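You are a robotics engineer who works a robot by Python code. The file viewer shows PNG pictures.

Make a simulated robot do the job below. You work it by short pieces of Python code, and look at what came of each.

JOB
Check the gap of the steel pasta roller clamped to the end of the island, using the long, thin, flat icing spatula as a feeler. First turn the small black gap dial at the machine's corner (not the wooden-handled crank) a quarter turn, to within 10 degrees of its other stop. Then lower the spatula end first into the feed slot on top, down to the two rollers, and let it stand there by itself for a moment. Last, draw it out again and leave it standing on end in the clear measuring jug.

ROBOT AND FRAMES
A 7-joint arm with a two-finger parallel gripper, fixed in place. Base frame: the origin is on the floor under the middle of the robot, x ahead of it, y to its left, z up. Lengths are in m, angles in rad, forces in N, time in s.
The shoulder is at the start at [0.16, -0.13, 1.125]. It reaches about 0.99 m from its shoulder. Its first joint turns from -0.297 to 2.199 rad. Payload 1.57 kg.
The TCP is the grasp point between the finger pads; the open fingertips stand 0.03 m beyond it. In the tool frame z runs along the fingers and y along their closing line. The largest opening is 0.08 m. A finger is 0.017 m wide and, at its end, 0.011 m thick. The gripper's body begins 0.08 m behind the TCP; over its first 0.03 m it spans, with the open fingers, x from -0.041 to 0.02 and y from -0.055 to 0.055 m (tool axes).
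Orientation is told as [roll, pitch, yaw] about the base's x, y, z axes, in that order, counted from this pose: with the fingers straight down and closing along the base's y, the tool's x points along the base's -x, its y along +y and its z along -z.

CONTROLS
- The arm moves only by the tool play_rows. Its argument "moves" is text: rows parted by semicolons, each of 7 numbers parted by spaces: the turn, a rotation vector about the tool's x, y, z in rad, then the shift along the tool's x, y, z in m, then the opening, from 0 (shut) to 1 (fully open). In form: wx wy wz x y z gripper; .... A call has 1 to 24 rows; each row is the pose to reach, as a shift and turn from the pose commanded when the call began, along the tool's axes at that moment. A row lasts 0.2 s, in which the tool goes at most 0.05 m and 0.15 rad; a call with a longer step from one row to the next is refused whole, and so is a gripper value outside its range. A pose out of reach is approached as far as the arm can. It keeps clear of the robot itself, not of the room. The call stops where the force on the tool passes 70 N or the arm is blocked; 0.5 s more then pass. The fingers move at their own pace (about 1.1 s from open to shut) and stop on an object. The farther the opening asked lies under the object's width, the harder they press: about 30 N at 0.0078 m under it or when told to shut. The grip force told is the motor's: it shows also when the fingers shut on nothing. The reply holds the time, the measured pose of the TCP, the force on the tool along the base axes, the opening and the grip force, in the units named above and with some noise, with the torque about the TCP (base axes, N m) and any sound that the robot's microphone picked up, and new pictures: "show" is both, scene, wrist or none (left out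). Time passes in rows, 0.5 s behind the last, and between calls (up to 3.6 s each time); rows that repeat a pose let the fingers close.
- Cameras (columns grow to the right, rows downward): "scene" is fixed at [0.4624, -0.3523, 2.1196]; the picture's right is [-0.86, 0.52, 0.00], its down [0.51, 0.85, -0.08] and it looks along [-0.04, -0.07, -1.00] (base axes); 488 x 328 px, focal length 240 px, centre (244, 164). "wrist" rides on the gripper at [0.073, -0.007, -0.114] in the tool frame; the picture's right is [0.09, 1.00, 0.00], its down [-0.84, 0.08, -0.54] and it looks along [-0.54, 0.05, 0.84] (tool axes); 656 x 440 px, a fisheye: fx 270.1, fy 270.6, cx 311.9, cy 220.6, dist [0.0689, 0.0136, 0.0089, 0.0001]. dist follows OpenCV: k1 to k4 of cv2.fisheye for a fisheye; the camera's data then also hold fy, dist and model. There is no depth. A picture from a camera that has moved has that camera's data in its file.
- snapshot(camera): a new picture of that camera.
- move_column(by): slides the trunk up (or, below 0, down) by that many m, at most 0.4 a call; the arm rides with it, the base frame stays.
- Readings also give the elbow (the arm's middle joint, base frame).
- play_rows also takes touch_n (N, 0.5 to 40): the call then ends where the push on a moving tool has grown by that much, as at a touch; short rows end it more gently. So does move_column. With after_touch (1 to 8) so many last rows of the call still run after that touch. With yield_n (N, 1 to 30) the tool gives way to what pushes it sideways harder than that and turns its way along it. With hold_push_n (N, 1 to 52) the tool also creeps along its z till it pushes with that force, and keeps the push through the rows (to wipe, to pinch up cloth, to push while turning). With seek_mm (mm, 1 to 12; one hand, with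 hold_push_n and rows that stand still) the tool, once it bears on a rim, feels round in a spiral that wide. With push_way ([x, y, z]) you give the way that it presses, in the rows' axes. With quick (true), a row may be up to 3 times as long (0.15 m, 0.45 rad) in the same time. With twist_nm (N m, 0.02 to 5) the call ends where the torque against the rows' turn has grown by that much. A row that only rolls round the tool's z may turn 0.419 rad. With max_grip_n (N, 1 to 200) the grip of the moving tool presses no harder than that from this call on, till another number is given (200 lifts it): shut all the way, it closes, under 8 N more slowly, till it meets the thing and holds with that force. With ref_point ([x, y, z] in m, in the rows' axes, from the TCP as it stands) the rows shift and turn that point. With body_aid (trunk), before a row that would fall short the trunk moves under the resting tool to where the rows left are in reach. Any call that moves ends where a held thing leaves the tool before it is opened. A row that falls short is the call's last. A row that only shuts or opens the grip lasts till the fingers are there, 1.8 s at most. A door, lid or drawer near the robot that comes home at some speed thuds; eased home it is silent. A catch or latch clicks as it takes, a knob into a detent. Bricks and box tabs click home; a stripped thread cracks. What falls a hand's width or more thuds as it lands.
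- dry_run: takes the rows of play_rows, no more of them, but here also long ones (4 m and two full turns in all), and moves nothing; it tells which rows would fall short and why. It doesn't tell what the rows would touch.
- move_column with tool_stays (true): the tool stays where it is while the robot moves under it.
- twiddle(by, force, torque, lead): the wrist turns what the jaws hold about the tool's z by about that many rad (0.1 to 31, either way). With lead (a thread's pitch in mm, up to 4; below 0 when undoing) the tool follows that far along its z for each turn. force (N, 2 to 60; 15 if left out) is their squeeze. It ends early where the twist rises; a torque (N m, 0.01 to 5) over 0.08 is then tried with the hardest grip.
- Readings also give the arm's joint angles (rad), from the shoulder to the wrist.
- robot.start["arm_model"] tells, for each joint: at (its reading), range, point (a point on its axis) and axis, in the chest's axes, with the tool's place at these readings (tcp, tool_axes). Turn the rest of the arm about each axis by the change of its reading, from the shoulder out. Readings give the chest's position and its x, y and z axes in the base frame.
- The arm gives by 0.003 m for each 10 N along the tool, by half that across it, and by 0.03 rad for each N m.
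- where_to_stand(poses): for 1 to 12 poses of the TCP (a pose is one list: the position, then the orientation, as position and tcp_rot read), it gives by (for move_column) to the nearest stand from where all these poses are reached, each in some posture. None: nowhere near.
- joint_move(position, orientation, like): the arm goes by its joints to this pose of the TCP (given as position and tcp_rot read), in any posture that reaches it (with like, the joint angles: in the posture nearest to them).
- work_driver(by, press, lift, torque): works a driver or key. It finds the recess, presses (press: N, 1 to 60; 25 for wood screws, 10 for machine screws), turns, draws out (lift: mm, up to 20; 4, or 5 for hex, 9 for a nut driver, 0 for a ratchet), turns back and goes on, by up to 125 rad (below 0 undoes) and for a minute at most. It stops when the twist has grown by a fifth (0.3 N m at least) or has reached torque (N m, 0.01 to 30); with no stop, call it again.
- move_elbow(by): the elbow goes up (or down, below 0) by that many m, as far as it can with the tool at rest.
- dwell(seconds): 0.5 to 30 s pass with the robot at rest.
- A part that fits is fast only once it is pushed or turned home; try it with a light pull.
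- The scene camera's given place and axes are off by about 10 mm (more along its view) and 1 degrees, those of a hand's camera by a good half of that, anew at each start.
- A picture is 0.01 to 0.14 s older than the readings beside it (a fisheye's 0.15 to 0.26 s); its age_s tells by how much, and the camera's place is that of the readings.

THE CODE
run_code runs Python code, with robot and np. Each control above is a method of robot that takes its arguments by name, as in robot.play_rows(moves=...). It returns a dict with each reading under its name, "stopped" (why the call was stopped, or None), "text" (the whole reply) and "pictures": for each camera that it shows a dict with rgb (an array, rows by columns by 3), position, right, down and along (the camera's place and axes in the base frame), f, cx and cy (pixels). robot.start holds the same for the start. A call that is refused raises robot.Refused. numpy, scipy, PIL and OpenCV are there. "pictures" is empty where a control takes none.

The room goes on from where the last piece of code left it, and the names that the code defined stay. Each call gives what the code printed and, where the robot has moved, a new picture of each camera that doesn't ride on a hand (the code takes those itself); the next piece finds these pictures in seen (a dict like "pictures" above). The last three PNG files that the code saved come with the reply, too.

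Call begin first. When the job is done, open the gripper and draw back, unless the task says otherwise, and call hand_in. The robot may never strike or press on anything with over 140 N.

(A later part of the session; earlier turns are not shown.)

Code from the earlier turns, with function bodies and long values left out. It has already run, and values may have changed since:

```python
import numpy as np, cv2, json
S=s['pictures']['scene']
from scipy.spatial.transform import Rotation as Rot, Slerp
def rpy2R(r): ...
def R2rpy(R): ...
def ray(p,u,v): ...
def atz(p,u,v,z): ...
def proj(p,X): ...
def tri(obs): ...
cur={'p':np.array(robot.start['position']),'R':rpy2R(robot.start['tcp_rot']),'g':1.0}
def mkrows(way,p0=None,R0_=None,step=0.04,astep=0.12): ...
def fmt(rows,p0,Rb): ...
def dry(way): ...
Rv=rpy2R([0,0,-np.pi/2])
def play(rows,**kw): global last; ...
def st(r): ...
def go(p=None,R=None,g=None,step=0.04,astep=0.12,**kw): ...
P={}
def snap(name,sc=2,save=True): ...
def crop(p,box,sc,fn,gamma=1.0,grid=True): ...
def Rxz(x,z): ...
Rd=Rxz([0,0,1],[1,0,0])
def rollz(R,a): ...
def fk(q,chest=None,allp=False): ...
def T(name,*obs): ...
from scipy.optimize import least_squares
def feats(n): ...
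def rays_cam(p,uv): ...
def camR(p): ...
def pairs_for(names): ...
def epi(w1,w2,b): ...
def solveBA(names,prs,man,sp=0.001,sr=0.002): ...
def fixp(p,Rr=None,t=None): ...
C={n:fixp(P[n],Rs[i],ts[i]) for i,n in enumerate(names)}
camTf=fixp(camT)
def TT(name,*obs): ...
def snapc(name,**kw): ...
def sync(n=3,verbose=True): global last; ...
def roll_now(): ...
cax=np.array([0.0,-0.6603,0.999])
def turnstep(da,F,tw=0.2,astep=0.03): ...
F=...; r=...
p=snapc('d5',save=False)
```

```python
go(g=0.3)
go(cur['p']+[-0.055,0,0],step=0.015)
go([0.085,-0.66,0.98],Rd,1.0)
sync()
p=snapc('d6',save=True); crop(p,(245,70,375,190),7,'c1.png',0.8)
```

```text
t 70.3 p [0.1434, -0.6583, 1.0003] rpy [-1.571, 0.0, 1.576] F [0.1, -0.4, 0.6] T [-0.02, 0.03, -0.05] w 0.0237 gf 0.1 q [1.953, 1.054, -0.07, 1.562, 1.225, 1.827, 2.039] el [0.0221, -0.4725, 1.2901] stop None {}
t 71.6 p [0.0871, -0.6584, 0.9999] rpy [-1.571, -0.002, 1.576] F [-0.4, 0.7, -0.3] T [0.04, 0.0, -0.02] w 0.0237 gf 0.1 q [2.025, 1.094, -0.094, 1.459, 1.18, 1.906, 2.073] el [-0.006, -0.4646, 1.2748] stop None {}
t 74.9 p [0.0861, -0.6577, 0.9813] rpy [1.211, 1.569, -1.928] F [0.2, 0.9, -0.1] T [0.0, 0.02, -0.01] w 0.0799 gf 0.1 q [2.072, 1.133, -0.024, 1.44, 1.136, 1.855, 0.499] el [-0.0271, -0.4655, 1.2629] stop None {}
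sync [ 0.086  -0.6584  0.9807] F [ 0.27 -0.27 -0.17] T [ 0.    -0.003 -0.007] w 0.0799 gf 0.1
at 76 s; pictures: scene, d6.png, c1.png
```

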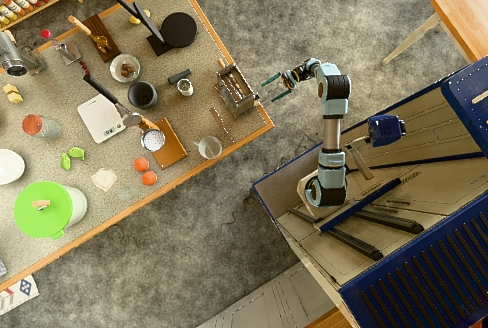

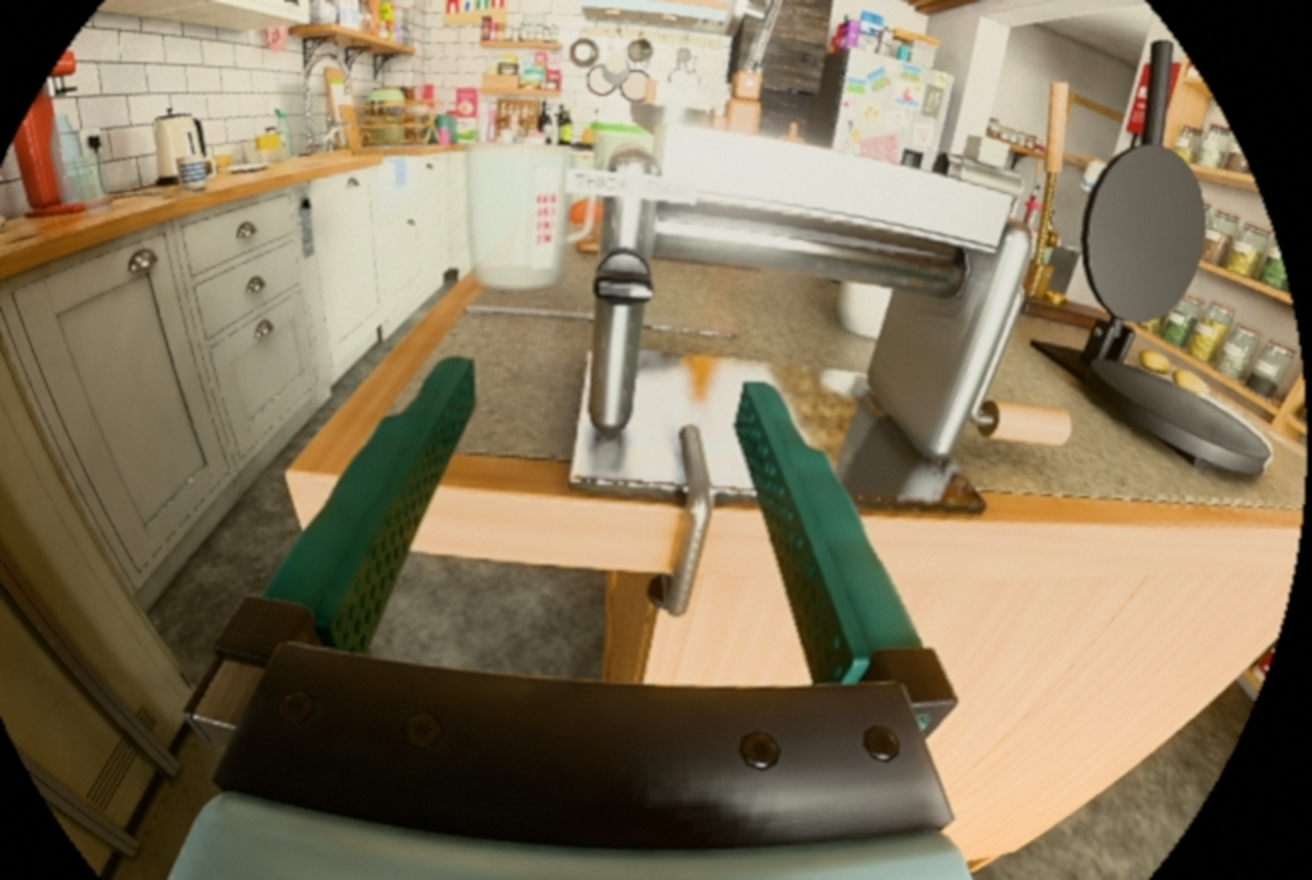

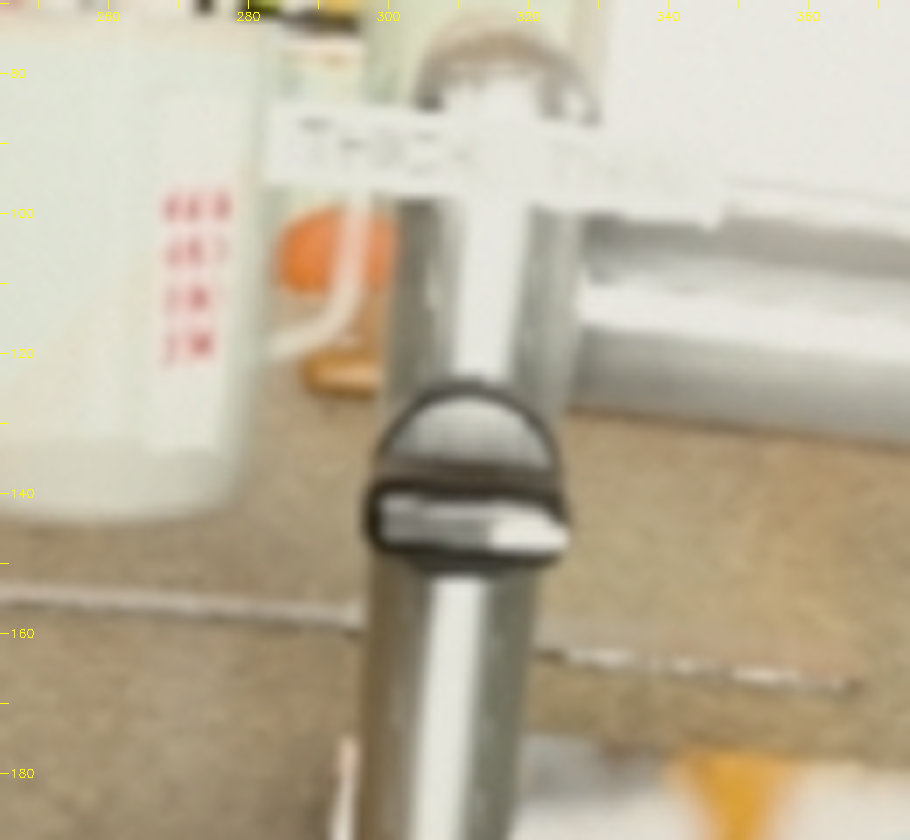

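```python
go([0.04,-0.67,1.13],Rd)
go([0.06,-0.70,1.17],Rv)
go([0.236,-0.79,1.15],Rv)
sync(2)
for i,x in enumerate((0.236,0.186,0.286)):
    go([x,-0.79,1.11],Rv); sync(2); p=snapc('e%d'%i,save=False)
    u=int(proj(p,[0.236,-0.75,1.04])[0])
    crop(p,(u-100,0,u+100,250),5,'c%d.png'%(i+1),0.7)
```

```text
t 77.6 p [0.0392, -0.6701, 1.1314] rpy [-0.281, 1.568, 2.864] F [-0.7, -1.1, -0.2] T [0.03, -0.02, 0.03] w 0.0799 gf 0.1 q [2.122, 0.925, -0.031, 1.356, 1.187, 2.007, 0.766] el [-0.0213, -0.422, 1.3374] stop None {}
t 81.6 p [0.061, -0.6996, 1.1691] rpy [-0.002, 0.0, -1.578] F [0.7, -0.3, -0.8] T [0.02, -0.01, 0.03] w 0.0799 gf 0.1 q [1.698, 0.494, -0.068, 1.37, 0.031, 1.281, -0.192] el [0.1311, -0.3495, 1.4607] stop None {}
t 83.0 p [0.2354, -0.7897, 1.1512] rpy [-0.004, 0.003, -1.58] F [-0.4, 0.7, 0.1] T [-0.03, -0.02, -0.02] w 0.0799 gf 0.2 q [1.436, 0.756, -0.045, 0.962, 0.03, 1.428, 0.105] el [0.1997, -0.4291, 1.391] stop None {}
sync [ 0.2351 -0.7896  1.1513] F [ 0.25  0.25 -0.45] T [ 0.     0.    -0.015] w 0.0799 gf 0.0
t 84.8 p [0.2384, -0.7913, 1.1082] rpy [-0.002, 0.0, -1.569] F [0.0, 0.5, -0.2] T [-0.03, 0.02, 0.0] w 0.0799 gf 0.0 q [1.429, 0.771, -0.045, 1.052, 0.031, 1.321, 0.098] el [0.2031, -0.4344, 1.3853] stop None {}
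sync [ 0.2384 -0.7913  1.1085] F [ 0.   0.3 -0.3] T [-0.015  0.005 -0.015] w 0.0799 gf 0.0
t 86.6 p [0.1851, -0.7908, 1.1108] rpy [-0.001, 0.0, -1.569] F [0.4, -0.3, 0.3] T [0.03, 0.01, 0.0] w 0.0799 gf 0.0 q [1.508, 0.761, -0.052, 1.063, 0.037, 1.321, 0.014] el [0.1756, -0.4336, 1.3875] stop None {}
sync [ 0.185  -0.791   1.1107] F [-0.25  0.45 -0.5 ] T [ 0.03 -0.02  0.  ] w 0.0799 gf 0.1
t 88.6 p [0.288, -0.7915, 1.1108] rpy [0.003, -0.001, -1.57] F [-0.3, -0.5, -0.1] T [0.05, -0.01, -0.01] w 0.0799 gf 0.1 q [1.358, 0.794, -0.049, 1.002, 0.038, 1.342, 0.169] el [0.2243, -0.438, 1.382] stop None {}
sync [ 0.2882 -0.7913  1.1106] F [0.8  0.65 0.15] T [0.   0.01 0.02] w 0.0799 gf 0.0
at 90 s; pictures: scene, c1.png, c2.png, c3.png
```

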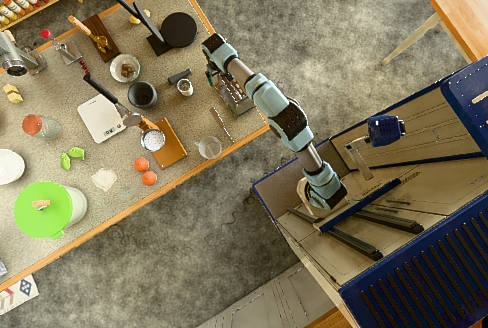

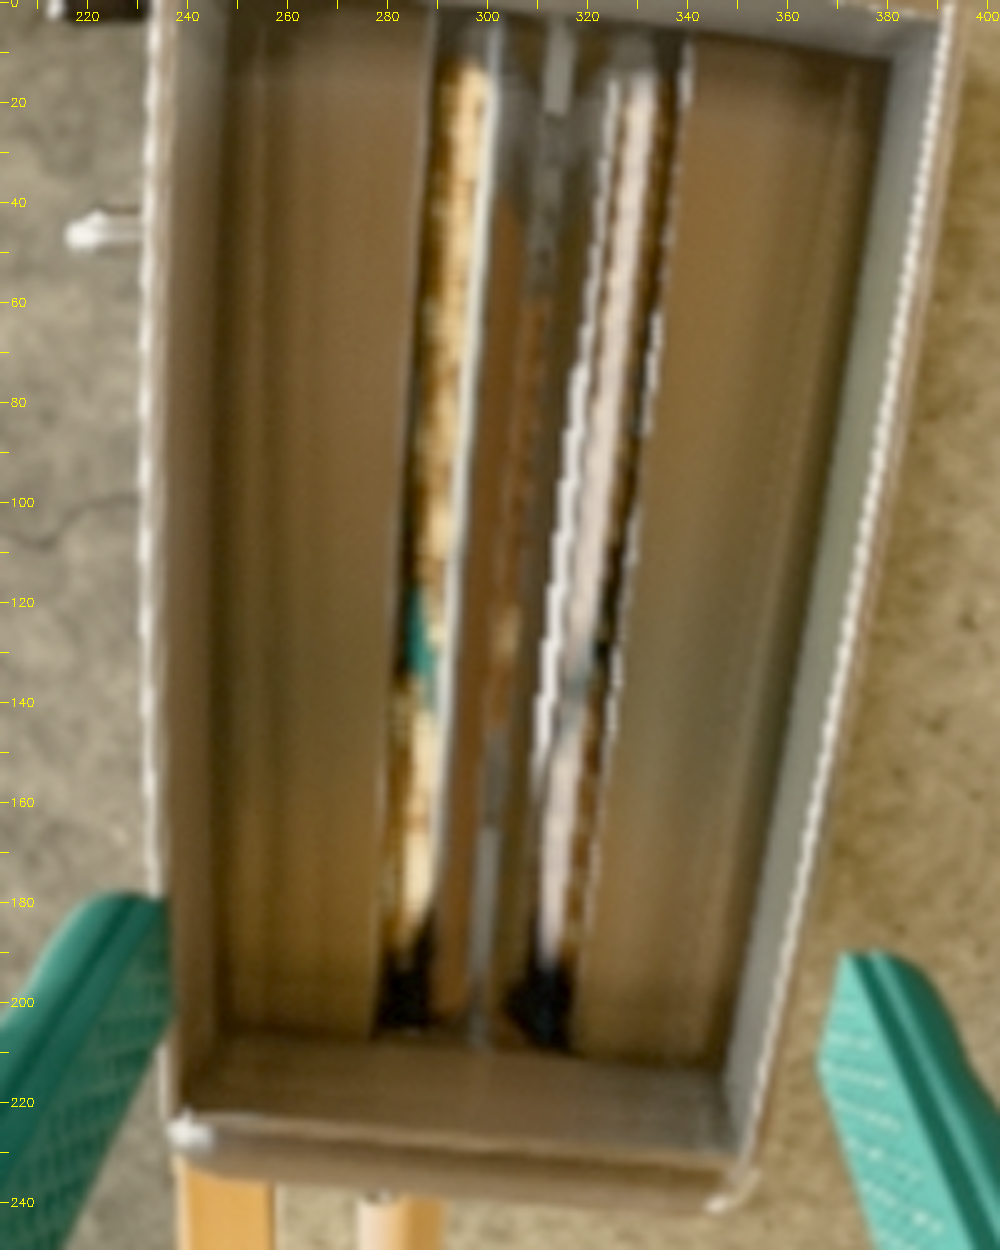

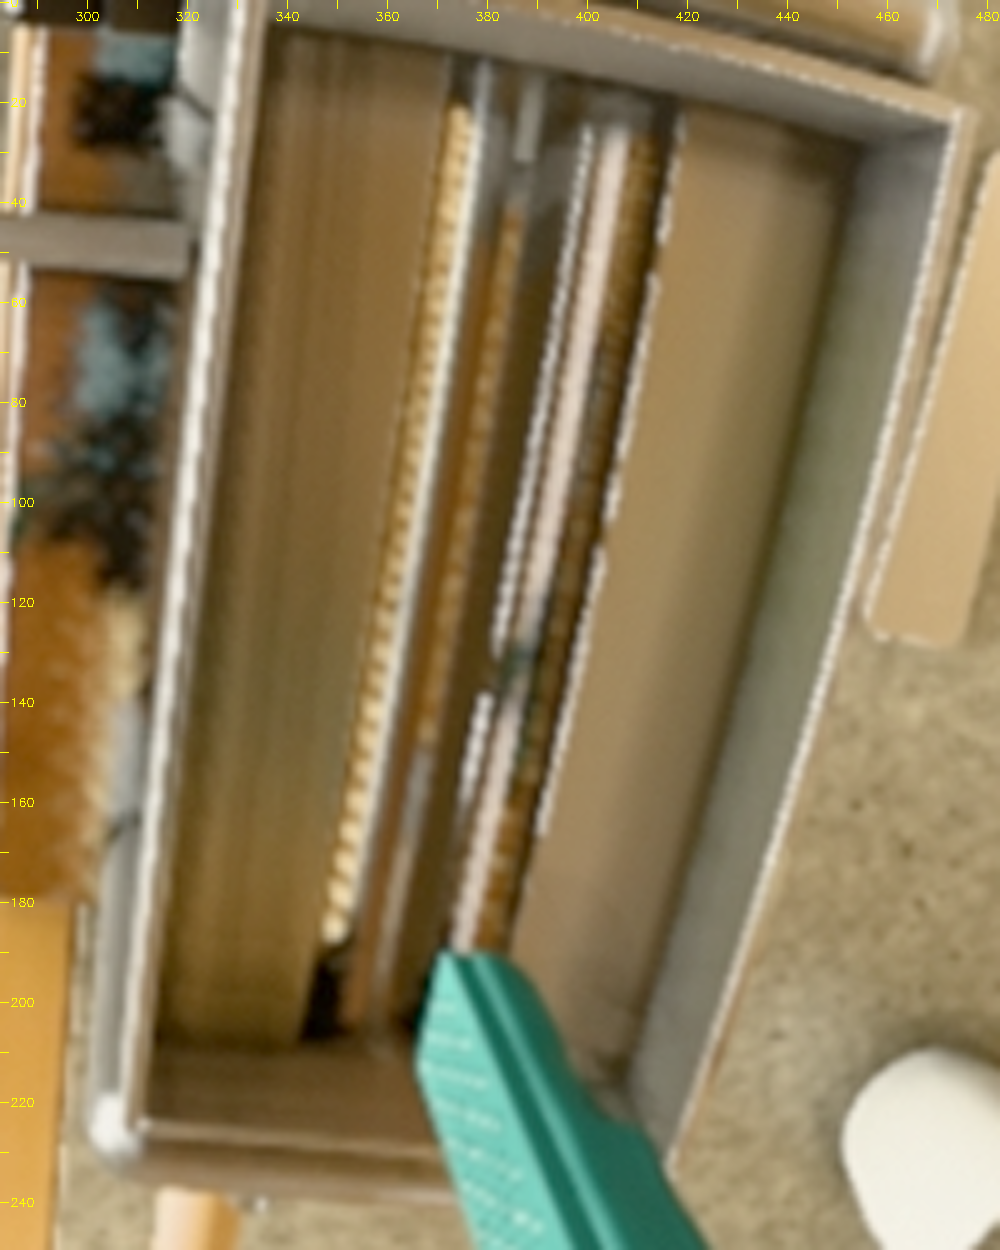

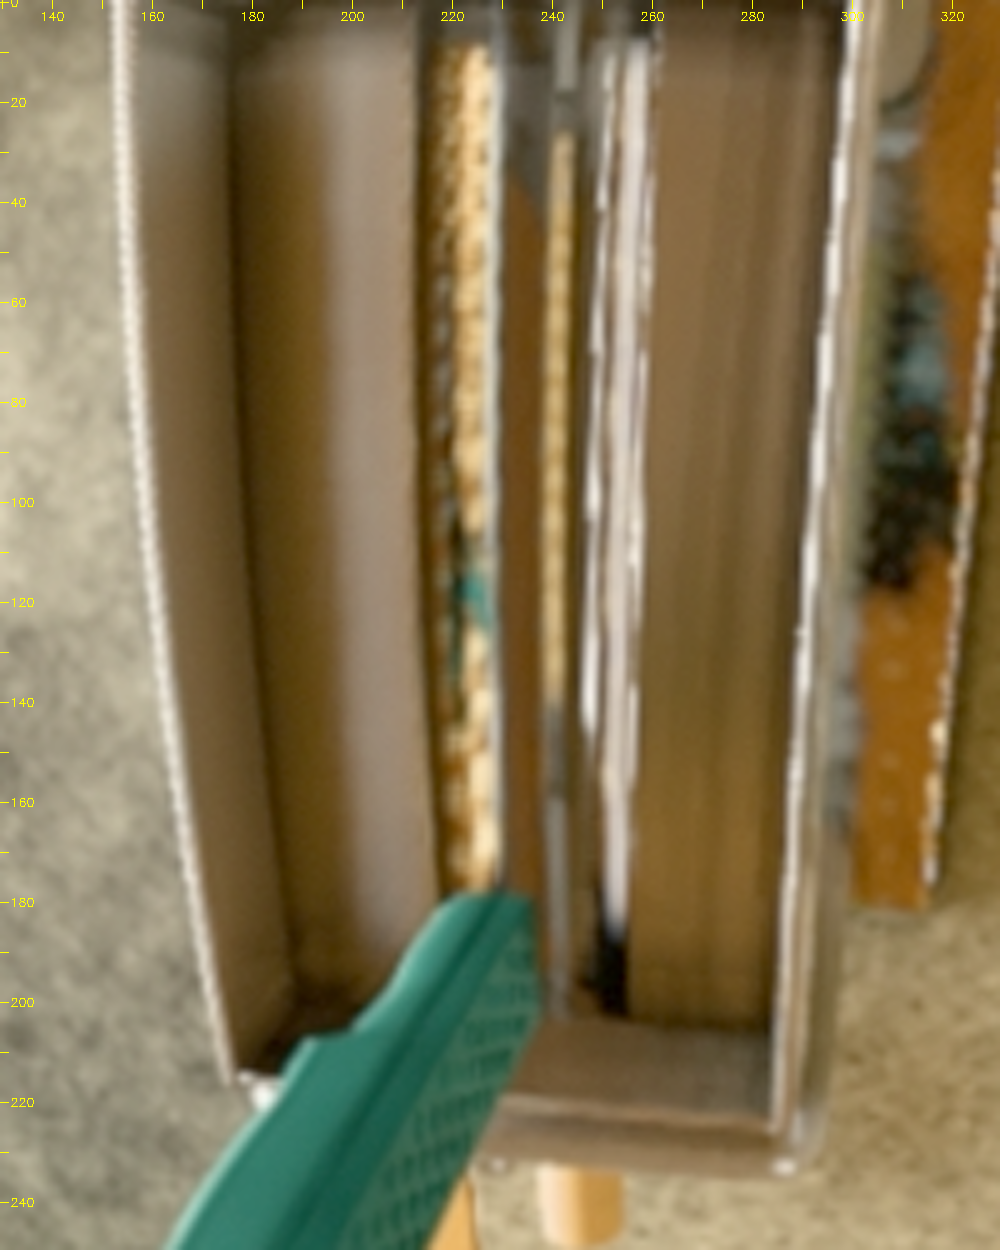

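```python
def xz(name,*obs):
    A=[];b=[]
    for n,u,v in obs:
        p=C[n];d=ray(p,u,v);nn=np.array([d[2],-d[0]]);nn/=np.linalg.norm(nn);A.append(nn);b.append(nn@p['position'][[0,2]])
    A=np.array(A);b=np.array(b);s=np.linalg.lstsq(A,b,rcond=None)[0];print(name,s.round(4),(A@s-b).round(4));return s
xz('left rim',('e0',231.5,100),('e1',319,100),('e2',159,100))
xz('left junction',('e0',245,100),('e2',178,100))
xz('left plate edge',('e0',283,100),('e1',361,100),('e2',213,100))
xz('gap',('e0',305.5,100),('e1',375.5,100),('e2',240.5,100))
xz('gap',('e0',314,15),('e1',388.5,20),('e2',243,12))
xz('gap',('e0',299.7,185),('e1',362,185),('e2',241,185))
xz('right plate edge',('e0',329.5,100),('e1',404.5,100),('e2',257,100))
xz('right junction',('e0',366,100),('e1',437,100))
xz('right rim',('e0',378.5,100),('e1',459,100),('e2',292,100))
for n,u,v in [('e0',311.3,15),('e0',317,15),('e2',240.3,12),('e2',245.3,12)]: print(atz(C[n],u,v,1.015).round(4))
crop(P['b2'],(280,20,540,260),4,'c1.png',1.3)
crop(P['r2'],(200,0,440,200),5,'c2.png',1.0)
crop(P['r4'],(200,100,440,330),5,'c3.png',1.0)
```

```text
left rim [0.1905 1.0517] [ 0.0004 -0.0002 -0.0002]
left junction [0.1953 1.0335] [0. 0.]
left plate edge [0.2206 1.029 ] [ 0.0004 -0.0002 -0.0002]
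gap [0.2359 1.0081] [ 0.0004 -0.0002 -0.0002]
gap [0.2363 1.0089] [ 0.0006 -0.0003 -0.0003]
gap [0.2365 1.0123] [ 0.0007 -0.0004 -0.0004]
right plate edge [0.2525 1.0279] [ 0.0006 -0.0003 -0.0003]
right junction [0.2795 1.023 ] [-0. -0.]
right rim [0.2789 1.0579] [ 0.001  -0.0006 -0.0005]
[ 0.2351 -0.6822  1.015 ]
[ 0.239  -0.6818  1.015 ]
[ 0.2355 -0.6823  1.015 ]
[ 0.239  -0.6823  1.015 ]
at 90 s; pictures: c1.png, c2.png, c3.png
```

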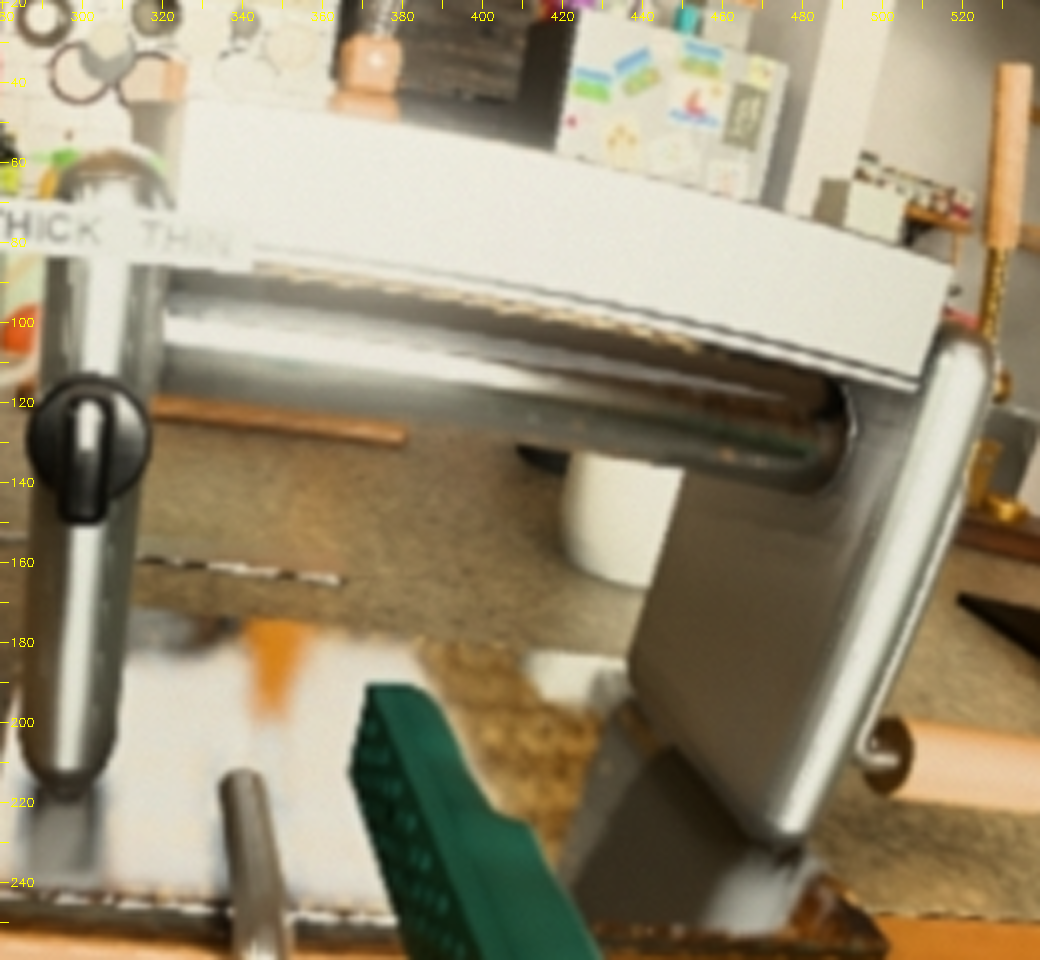

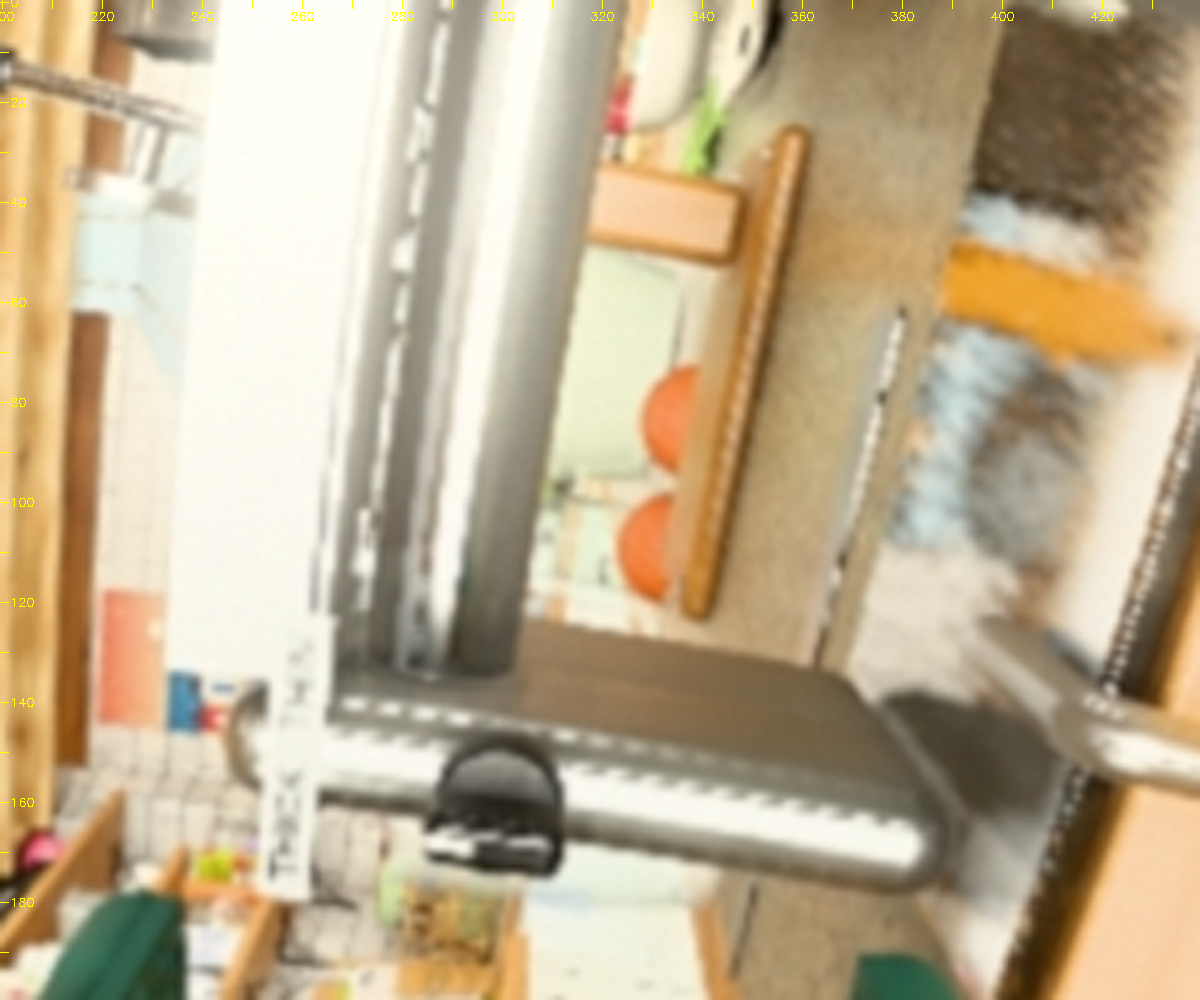

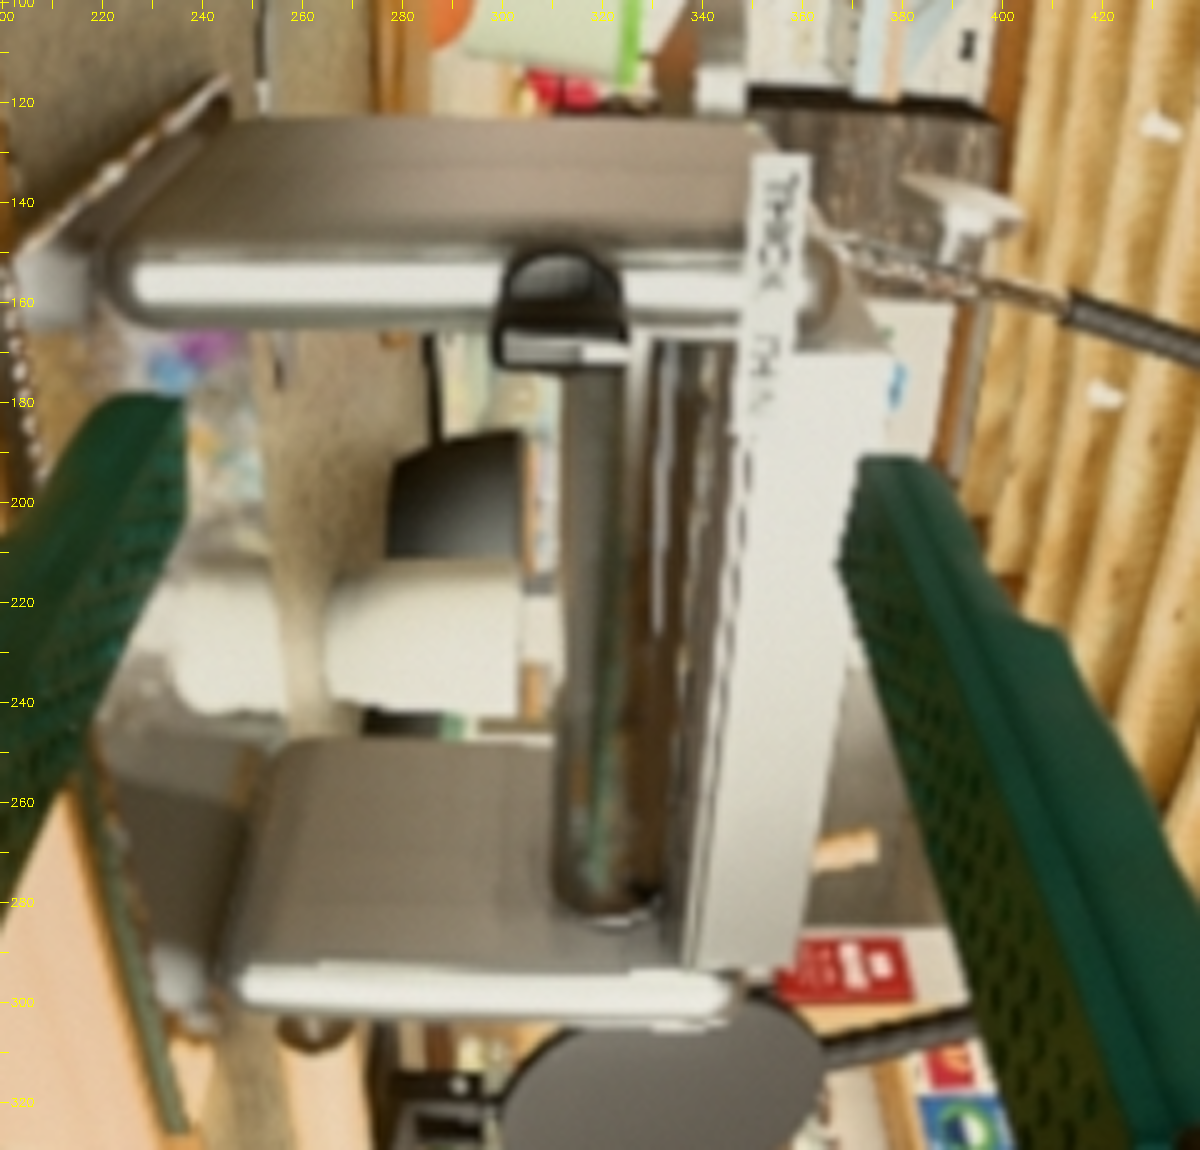

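```python
go([0.381,-0.66,1.12],Rv); sync(2); p=snapc('f0')
go([0.381,-0.62,1.00],Rv); sync(2); p=snapc('f1')
crop(p,(240,20,400,340),4,'c1.png',0.8)
```

```text
t 91.0 p [0.3788, -0.6567, 1.1199] rpy [-0.004, -0.003, -1.568] F [0.0, -0.8, 0.0] T [-0.03, 0.01, 0.03] w 0.0799 gf 0.0 q [1.171, 0.499, -0.007, 1.496, -0.002, 1.145, 0.391] el [0.2486, -0.3405, 1.459] stop None {}
sync [ 0.379 -0.657  1.12 ] F [ 0.55  0.   -0.35] T [0.   0.01 0.02] w 0.0799 gf 0.1
t 93.1 p [0.3803, -0.622, 1.0004] rpy [0.005, 0.004, -1.569] F [-0.3, 0.4, 0.0] T [0.02, -0.02, 0.0] w 0.0799 gf 0.0 q [1.147, 0.572, -0.009, 1.752, 0.014, 0.817, 0.405] el [0.2626, -0.3585, 1.4413] stop None {}
sync [ 0.3803 -0.6222  1.0008] F [-0.4   0.65 -0.3 ] T [ 0.005 -0.015 -0.005] w 0.0799 gf 0.0
at 94 s; pictures: scene, f0.png, f1.png, c1.png
```

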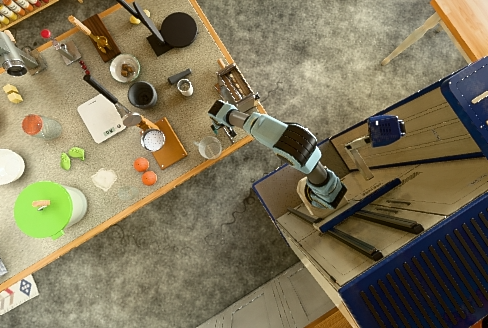

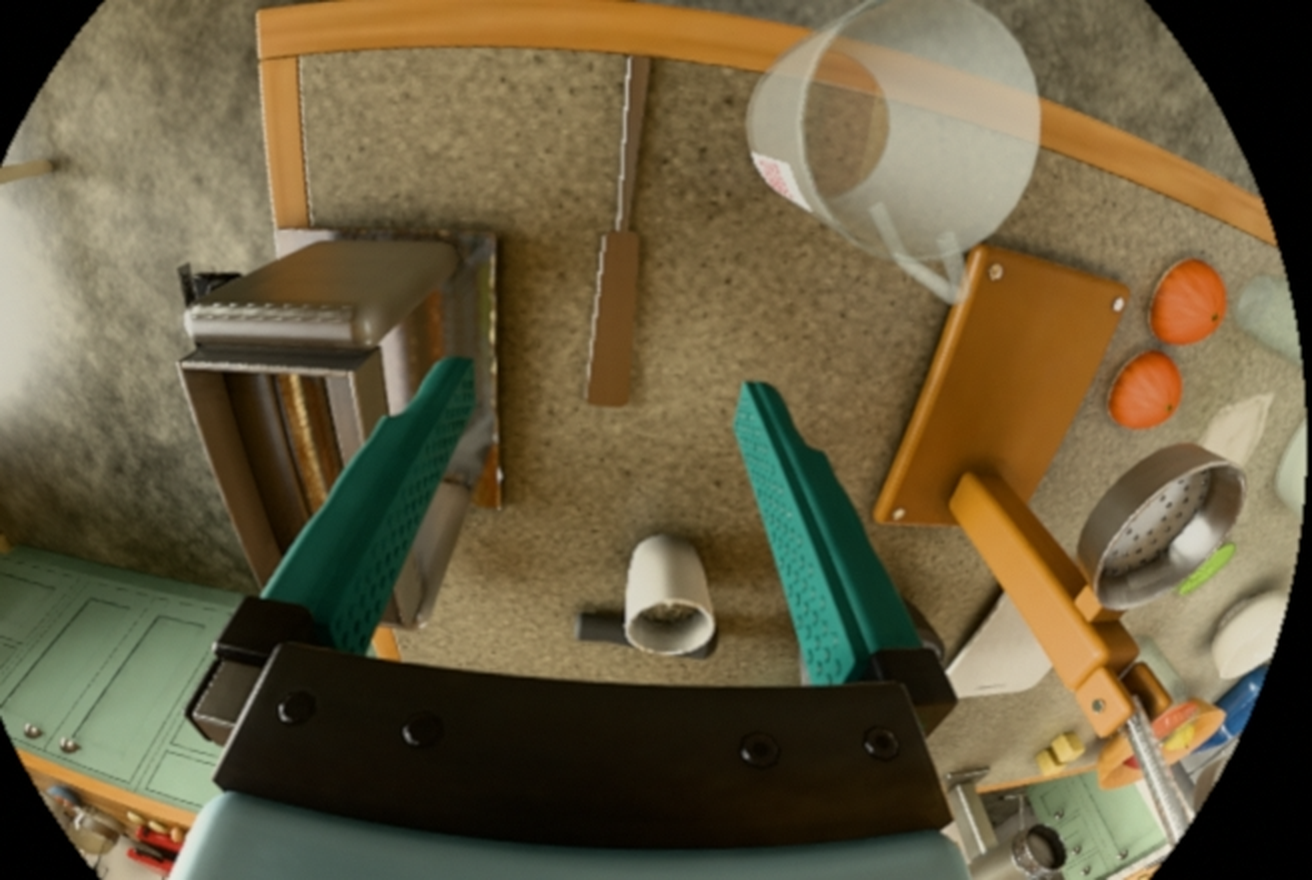

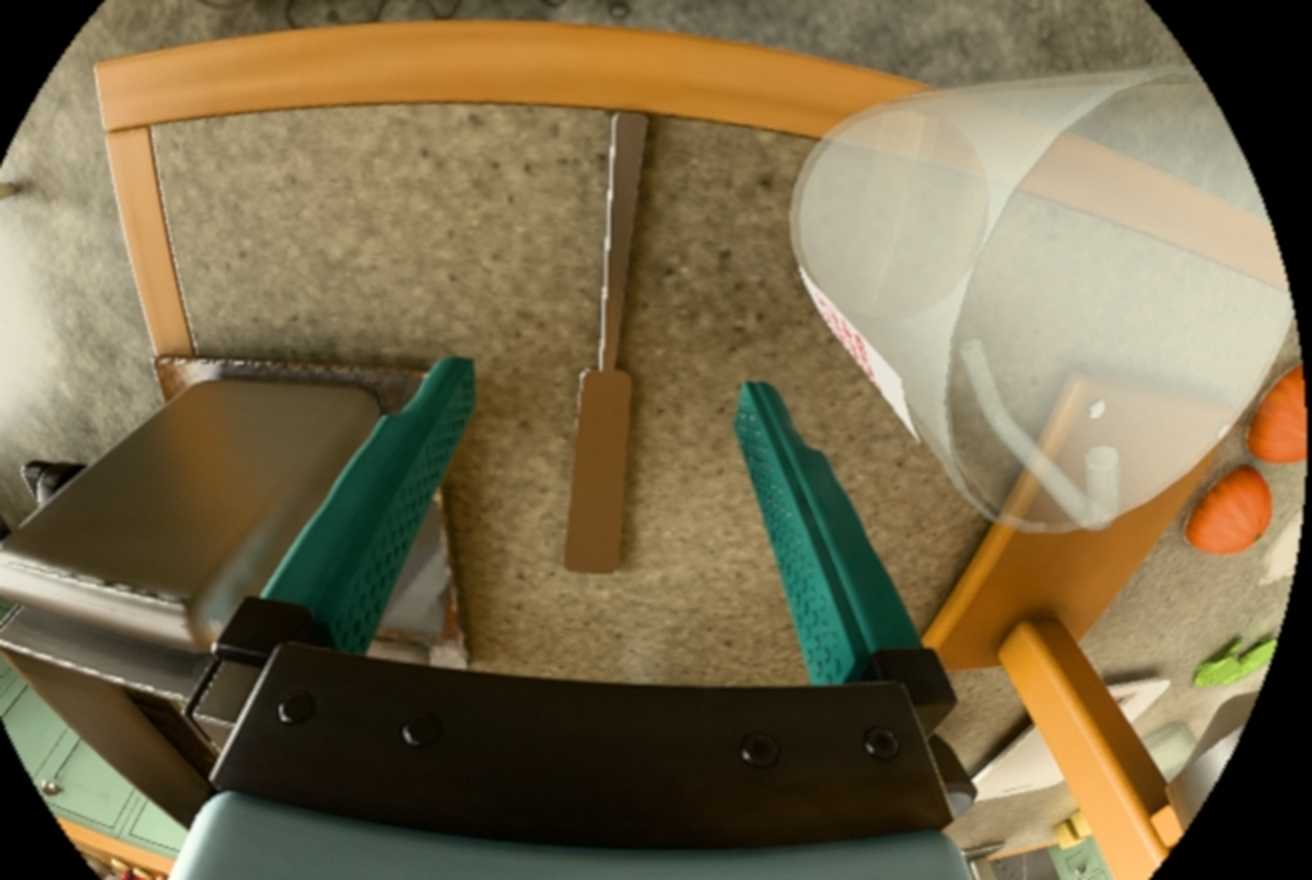

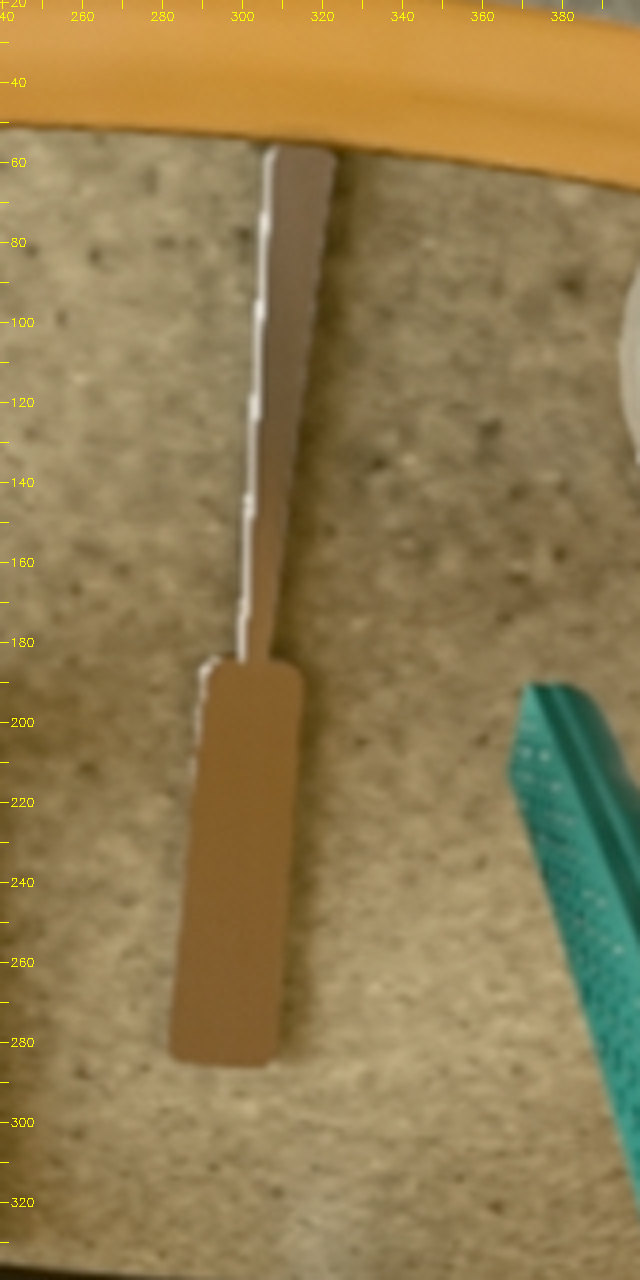

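```python
crop(C['f0'],(280,15,340,215),6,'c1.png',0.8)
TT('hend',('f1',314.5,56),('f0',319.3,28),('a1',324,63),('a2',421,77.5))
TT('neck',('f1',303,184.5),('f0',311,115.5),('a1',318,124),('a2',405.5,141),('a3',428,51.5))
TT('bend',('f1',295,285.7),('f0',304,202.5),('a1',312,187),('a3',413.5,130))
for nm,u,v in [('hendL',305.5,59),('hendR',323.3,60),('neckL',298.5,182),('neckR',307,183),('bl',289.3,192),('br',315.5,193),('tl',281.7,280),('tr',309,282),('midL',302,120),('midR',315,121)]:
    print(nm,atz(C['f1'],u,v,0.903).round(4))
def fitcircle(obs,x0):
    def res(x):
        out=[]
        for n,u,v in obs:
            X=atz(C[n],u,v,x[2]); out.append(np.hypot(X[0]-x[0],X[1]-x[1])-x[3])
        return out
    s=least_squares(res,x0); print(s.x.round(4),np.round(s.fun,4)); return s.x
rim=[('f1',474,190),('f1',485,140),('f1',515,85),('f1',560,45),('f1',520,265),('f1',490,245),('f1',590,240),('f0',400,60),('f0',410,100),('f0',455,129),('f0',500,110),('f0',520,60),('f0',505,20),('a1',376,95),('a1',453,92),('a1',415,52),('a1',412,135),('a2',497,125),('a2',562,115),('a2',535,82),('a2',530,160)]
J=fitcircle(rim,[0.5,-0.58,1.04,0.05])
foot=[('f1',396,110),('f1',410,70),('f1',455,50),('f1',494,95),('f1',440,158),('f0',374,60),('f0',444,62),('f0',420,96),('a1',362.5,88),('a1',413.5,86),('a1',392,112),('a2',455,105),('a2',500,100)]
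Jf=fitcircle(foot,[0.5,-0.58,0.9,0.04])
crop(C['d6'],(220,130,390,190),8,'c2.png',1.0)
crop(C['d2'],(215,150,385,210),8,'c3.png',1.0)
```

```text
hend [ 0.3815 -0.5417  0.9092] [[-0.7, -0.0], [0.4, -0.6], [0.2, 0.4], [-0.2, 0.0]]
neck [ 0.3812 -0.6417  0.906 ] [[-0.8, -1.3], [0.1, -0.7], [-0.3, 0.3], [0.6, 0.4], [0.1, 0.6]]
bend [ 0.3822 -0.7589  0.9094] [[0.2, 0.0], [0.1, -0.5], [-0.1, 0.7], [-0.1, -0.4]]
hendL [ 0.3759 -0.5441  0.903 ]
hendR [ 0.3886 -0.5437  0.903 ]
neckL [ 0.3781 -0.6422  0.903 ]
neckR [ 0.3853 -0.6425  0.903 ]
bl [ 0.3708 -0.6523  0.903 ]
br [ 0.3934 -0.6512  0.903 ]
tl [ 0.3673 -0.7581  0.903 ]
tr [ 0.397  -0.7582  0.903 ]
midL [ 0.377  -0.5897  0.903 ]
midR [ 0.387  -0.5896  0.903 ]
[ 0.4881 -0.5633  1.0336  0.0497] [-0.0001 -0.0002 -0.0006 -0.0007  0.0006 -0.0013  0.0013  0.0011  0.0015
  0.0011  0.0002  0.     -0.0028 -0.002   0.0013  0.001   0.0004  0.0011
  0.0002  0.0015 -0.0037]
[ 0.4886 -0.5635  0.9075  0.0428] [-0.0002 -0.0001  0.0012  0.0004 -0.0004  0.0004 -0.0008  0.0001 -0.0001
  0.0004  0.0013 -0.001  -0.0012]
at 94 s; pictures: c1.png, c2.png, c3.png
```

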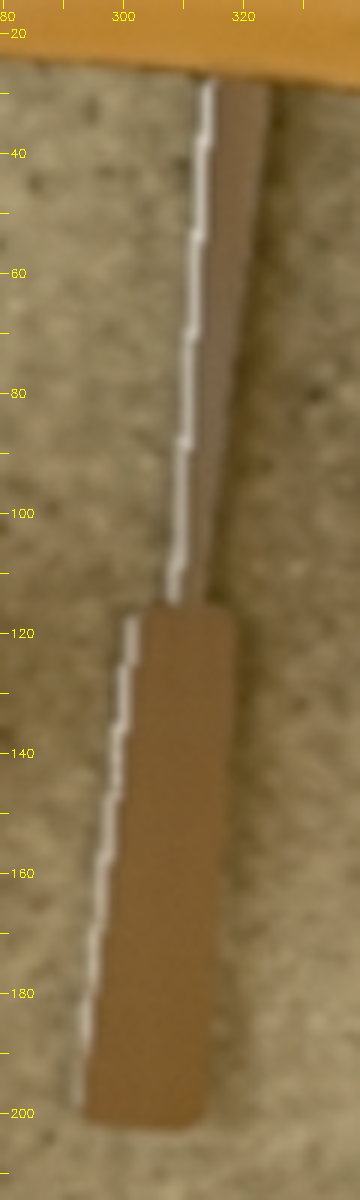

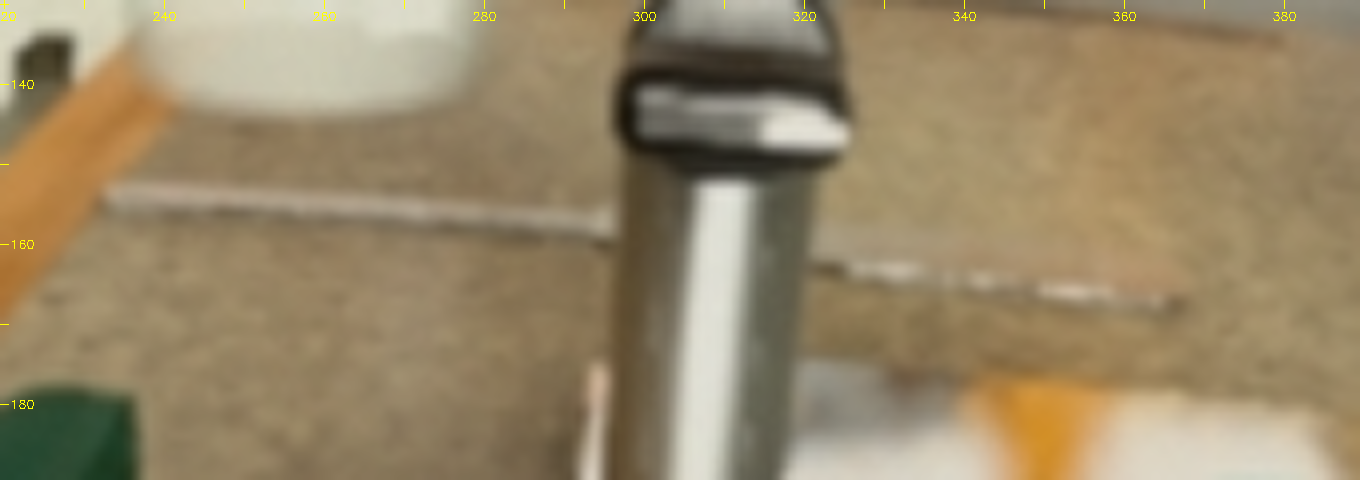

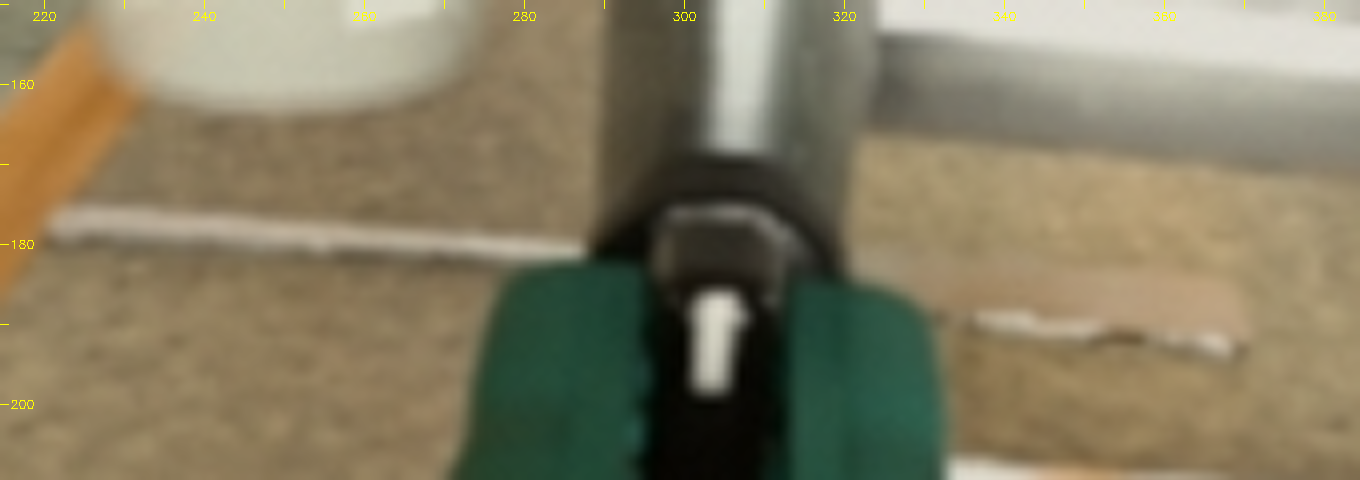

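```python
def atplane(p,u,v,ax,val):
    d=ray(p,u,v); return p['position']+d*(val-p['position'][ax])/d[ax]
for nm,u,v in [('bodyL front',142,322),('bodyR front',452,343),('bodyL back',108,391),('bodyR back',475,412),('carrierL',107,328),('carrierR',478,346),('blueL',108,398),('blueR',475,415),('blueL2',86,438),('blueR2',486,438)]:
    print(nm,atplane(camTf,u,v,2,-0.08).round(4),atplane(camTf,u,v,0,0.02).round(4))
s=robot.snapshot(camera='scene')['pictures']['scene']
crop(s,(180,70,280,170),9,'c1.png')
crop(seen['scene'] if False else S,(190,270,260,328),9,'c2.png')
```

```text
bodyL front [ 0.0224 -0.0351 -0.08  ] [ 0.02   -0.0367 -0.0785]
bodyR front [ 0.0218  0.0374 -0.08  ] [ 0.02    0.0388 -0.0789]
bodyL back [-0.0343 -0.0727 -0.08  ] [ 0.02   -0.0365 -0.0963]
bodyR back [-0.0358  0.0785 -0.08  ] [ 0.02    0.0379 -0.0965]
carrierL [ 0.0163 -0.0478 -0.08  ] [ 0.02   -0.0448 -0.0821]
carrierR [ 0.0194  0.0465 -0.08  ] [ 0.02    0.046  -0.0803]
blueL [-0.0443 -0.0778 -0.08  ] [ 0.02   -0.0358 -0.0977]
blueR [-0.0403  0.0812 -0.08  ] [ 0.02    0.0377 -0.0972]
blueL2 [-0.1971 -0.1814 -0.08  ] [ 0.02   -0.0365 -0.106 ]
blueR2 [-0.0965  0.1239 -0.08  ] [ 0.02    0.0383 -0.1022]
at 94 s; pictures: c1.png, c2.png
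```

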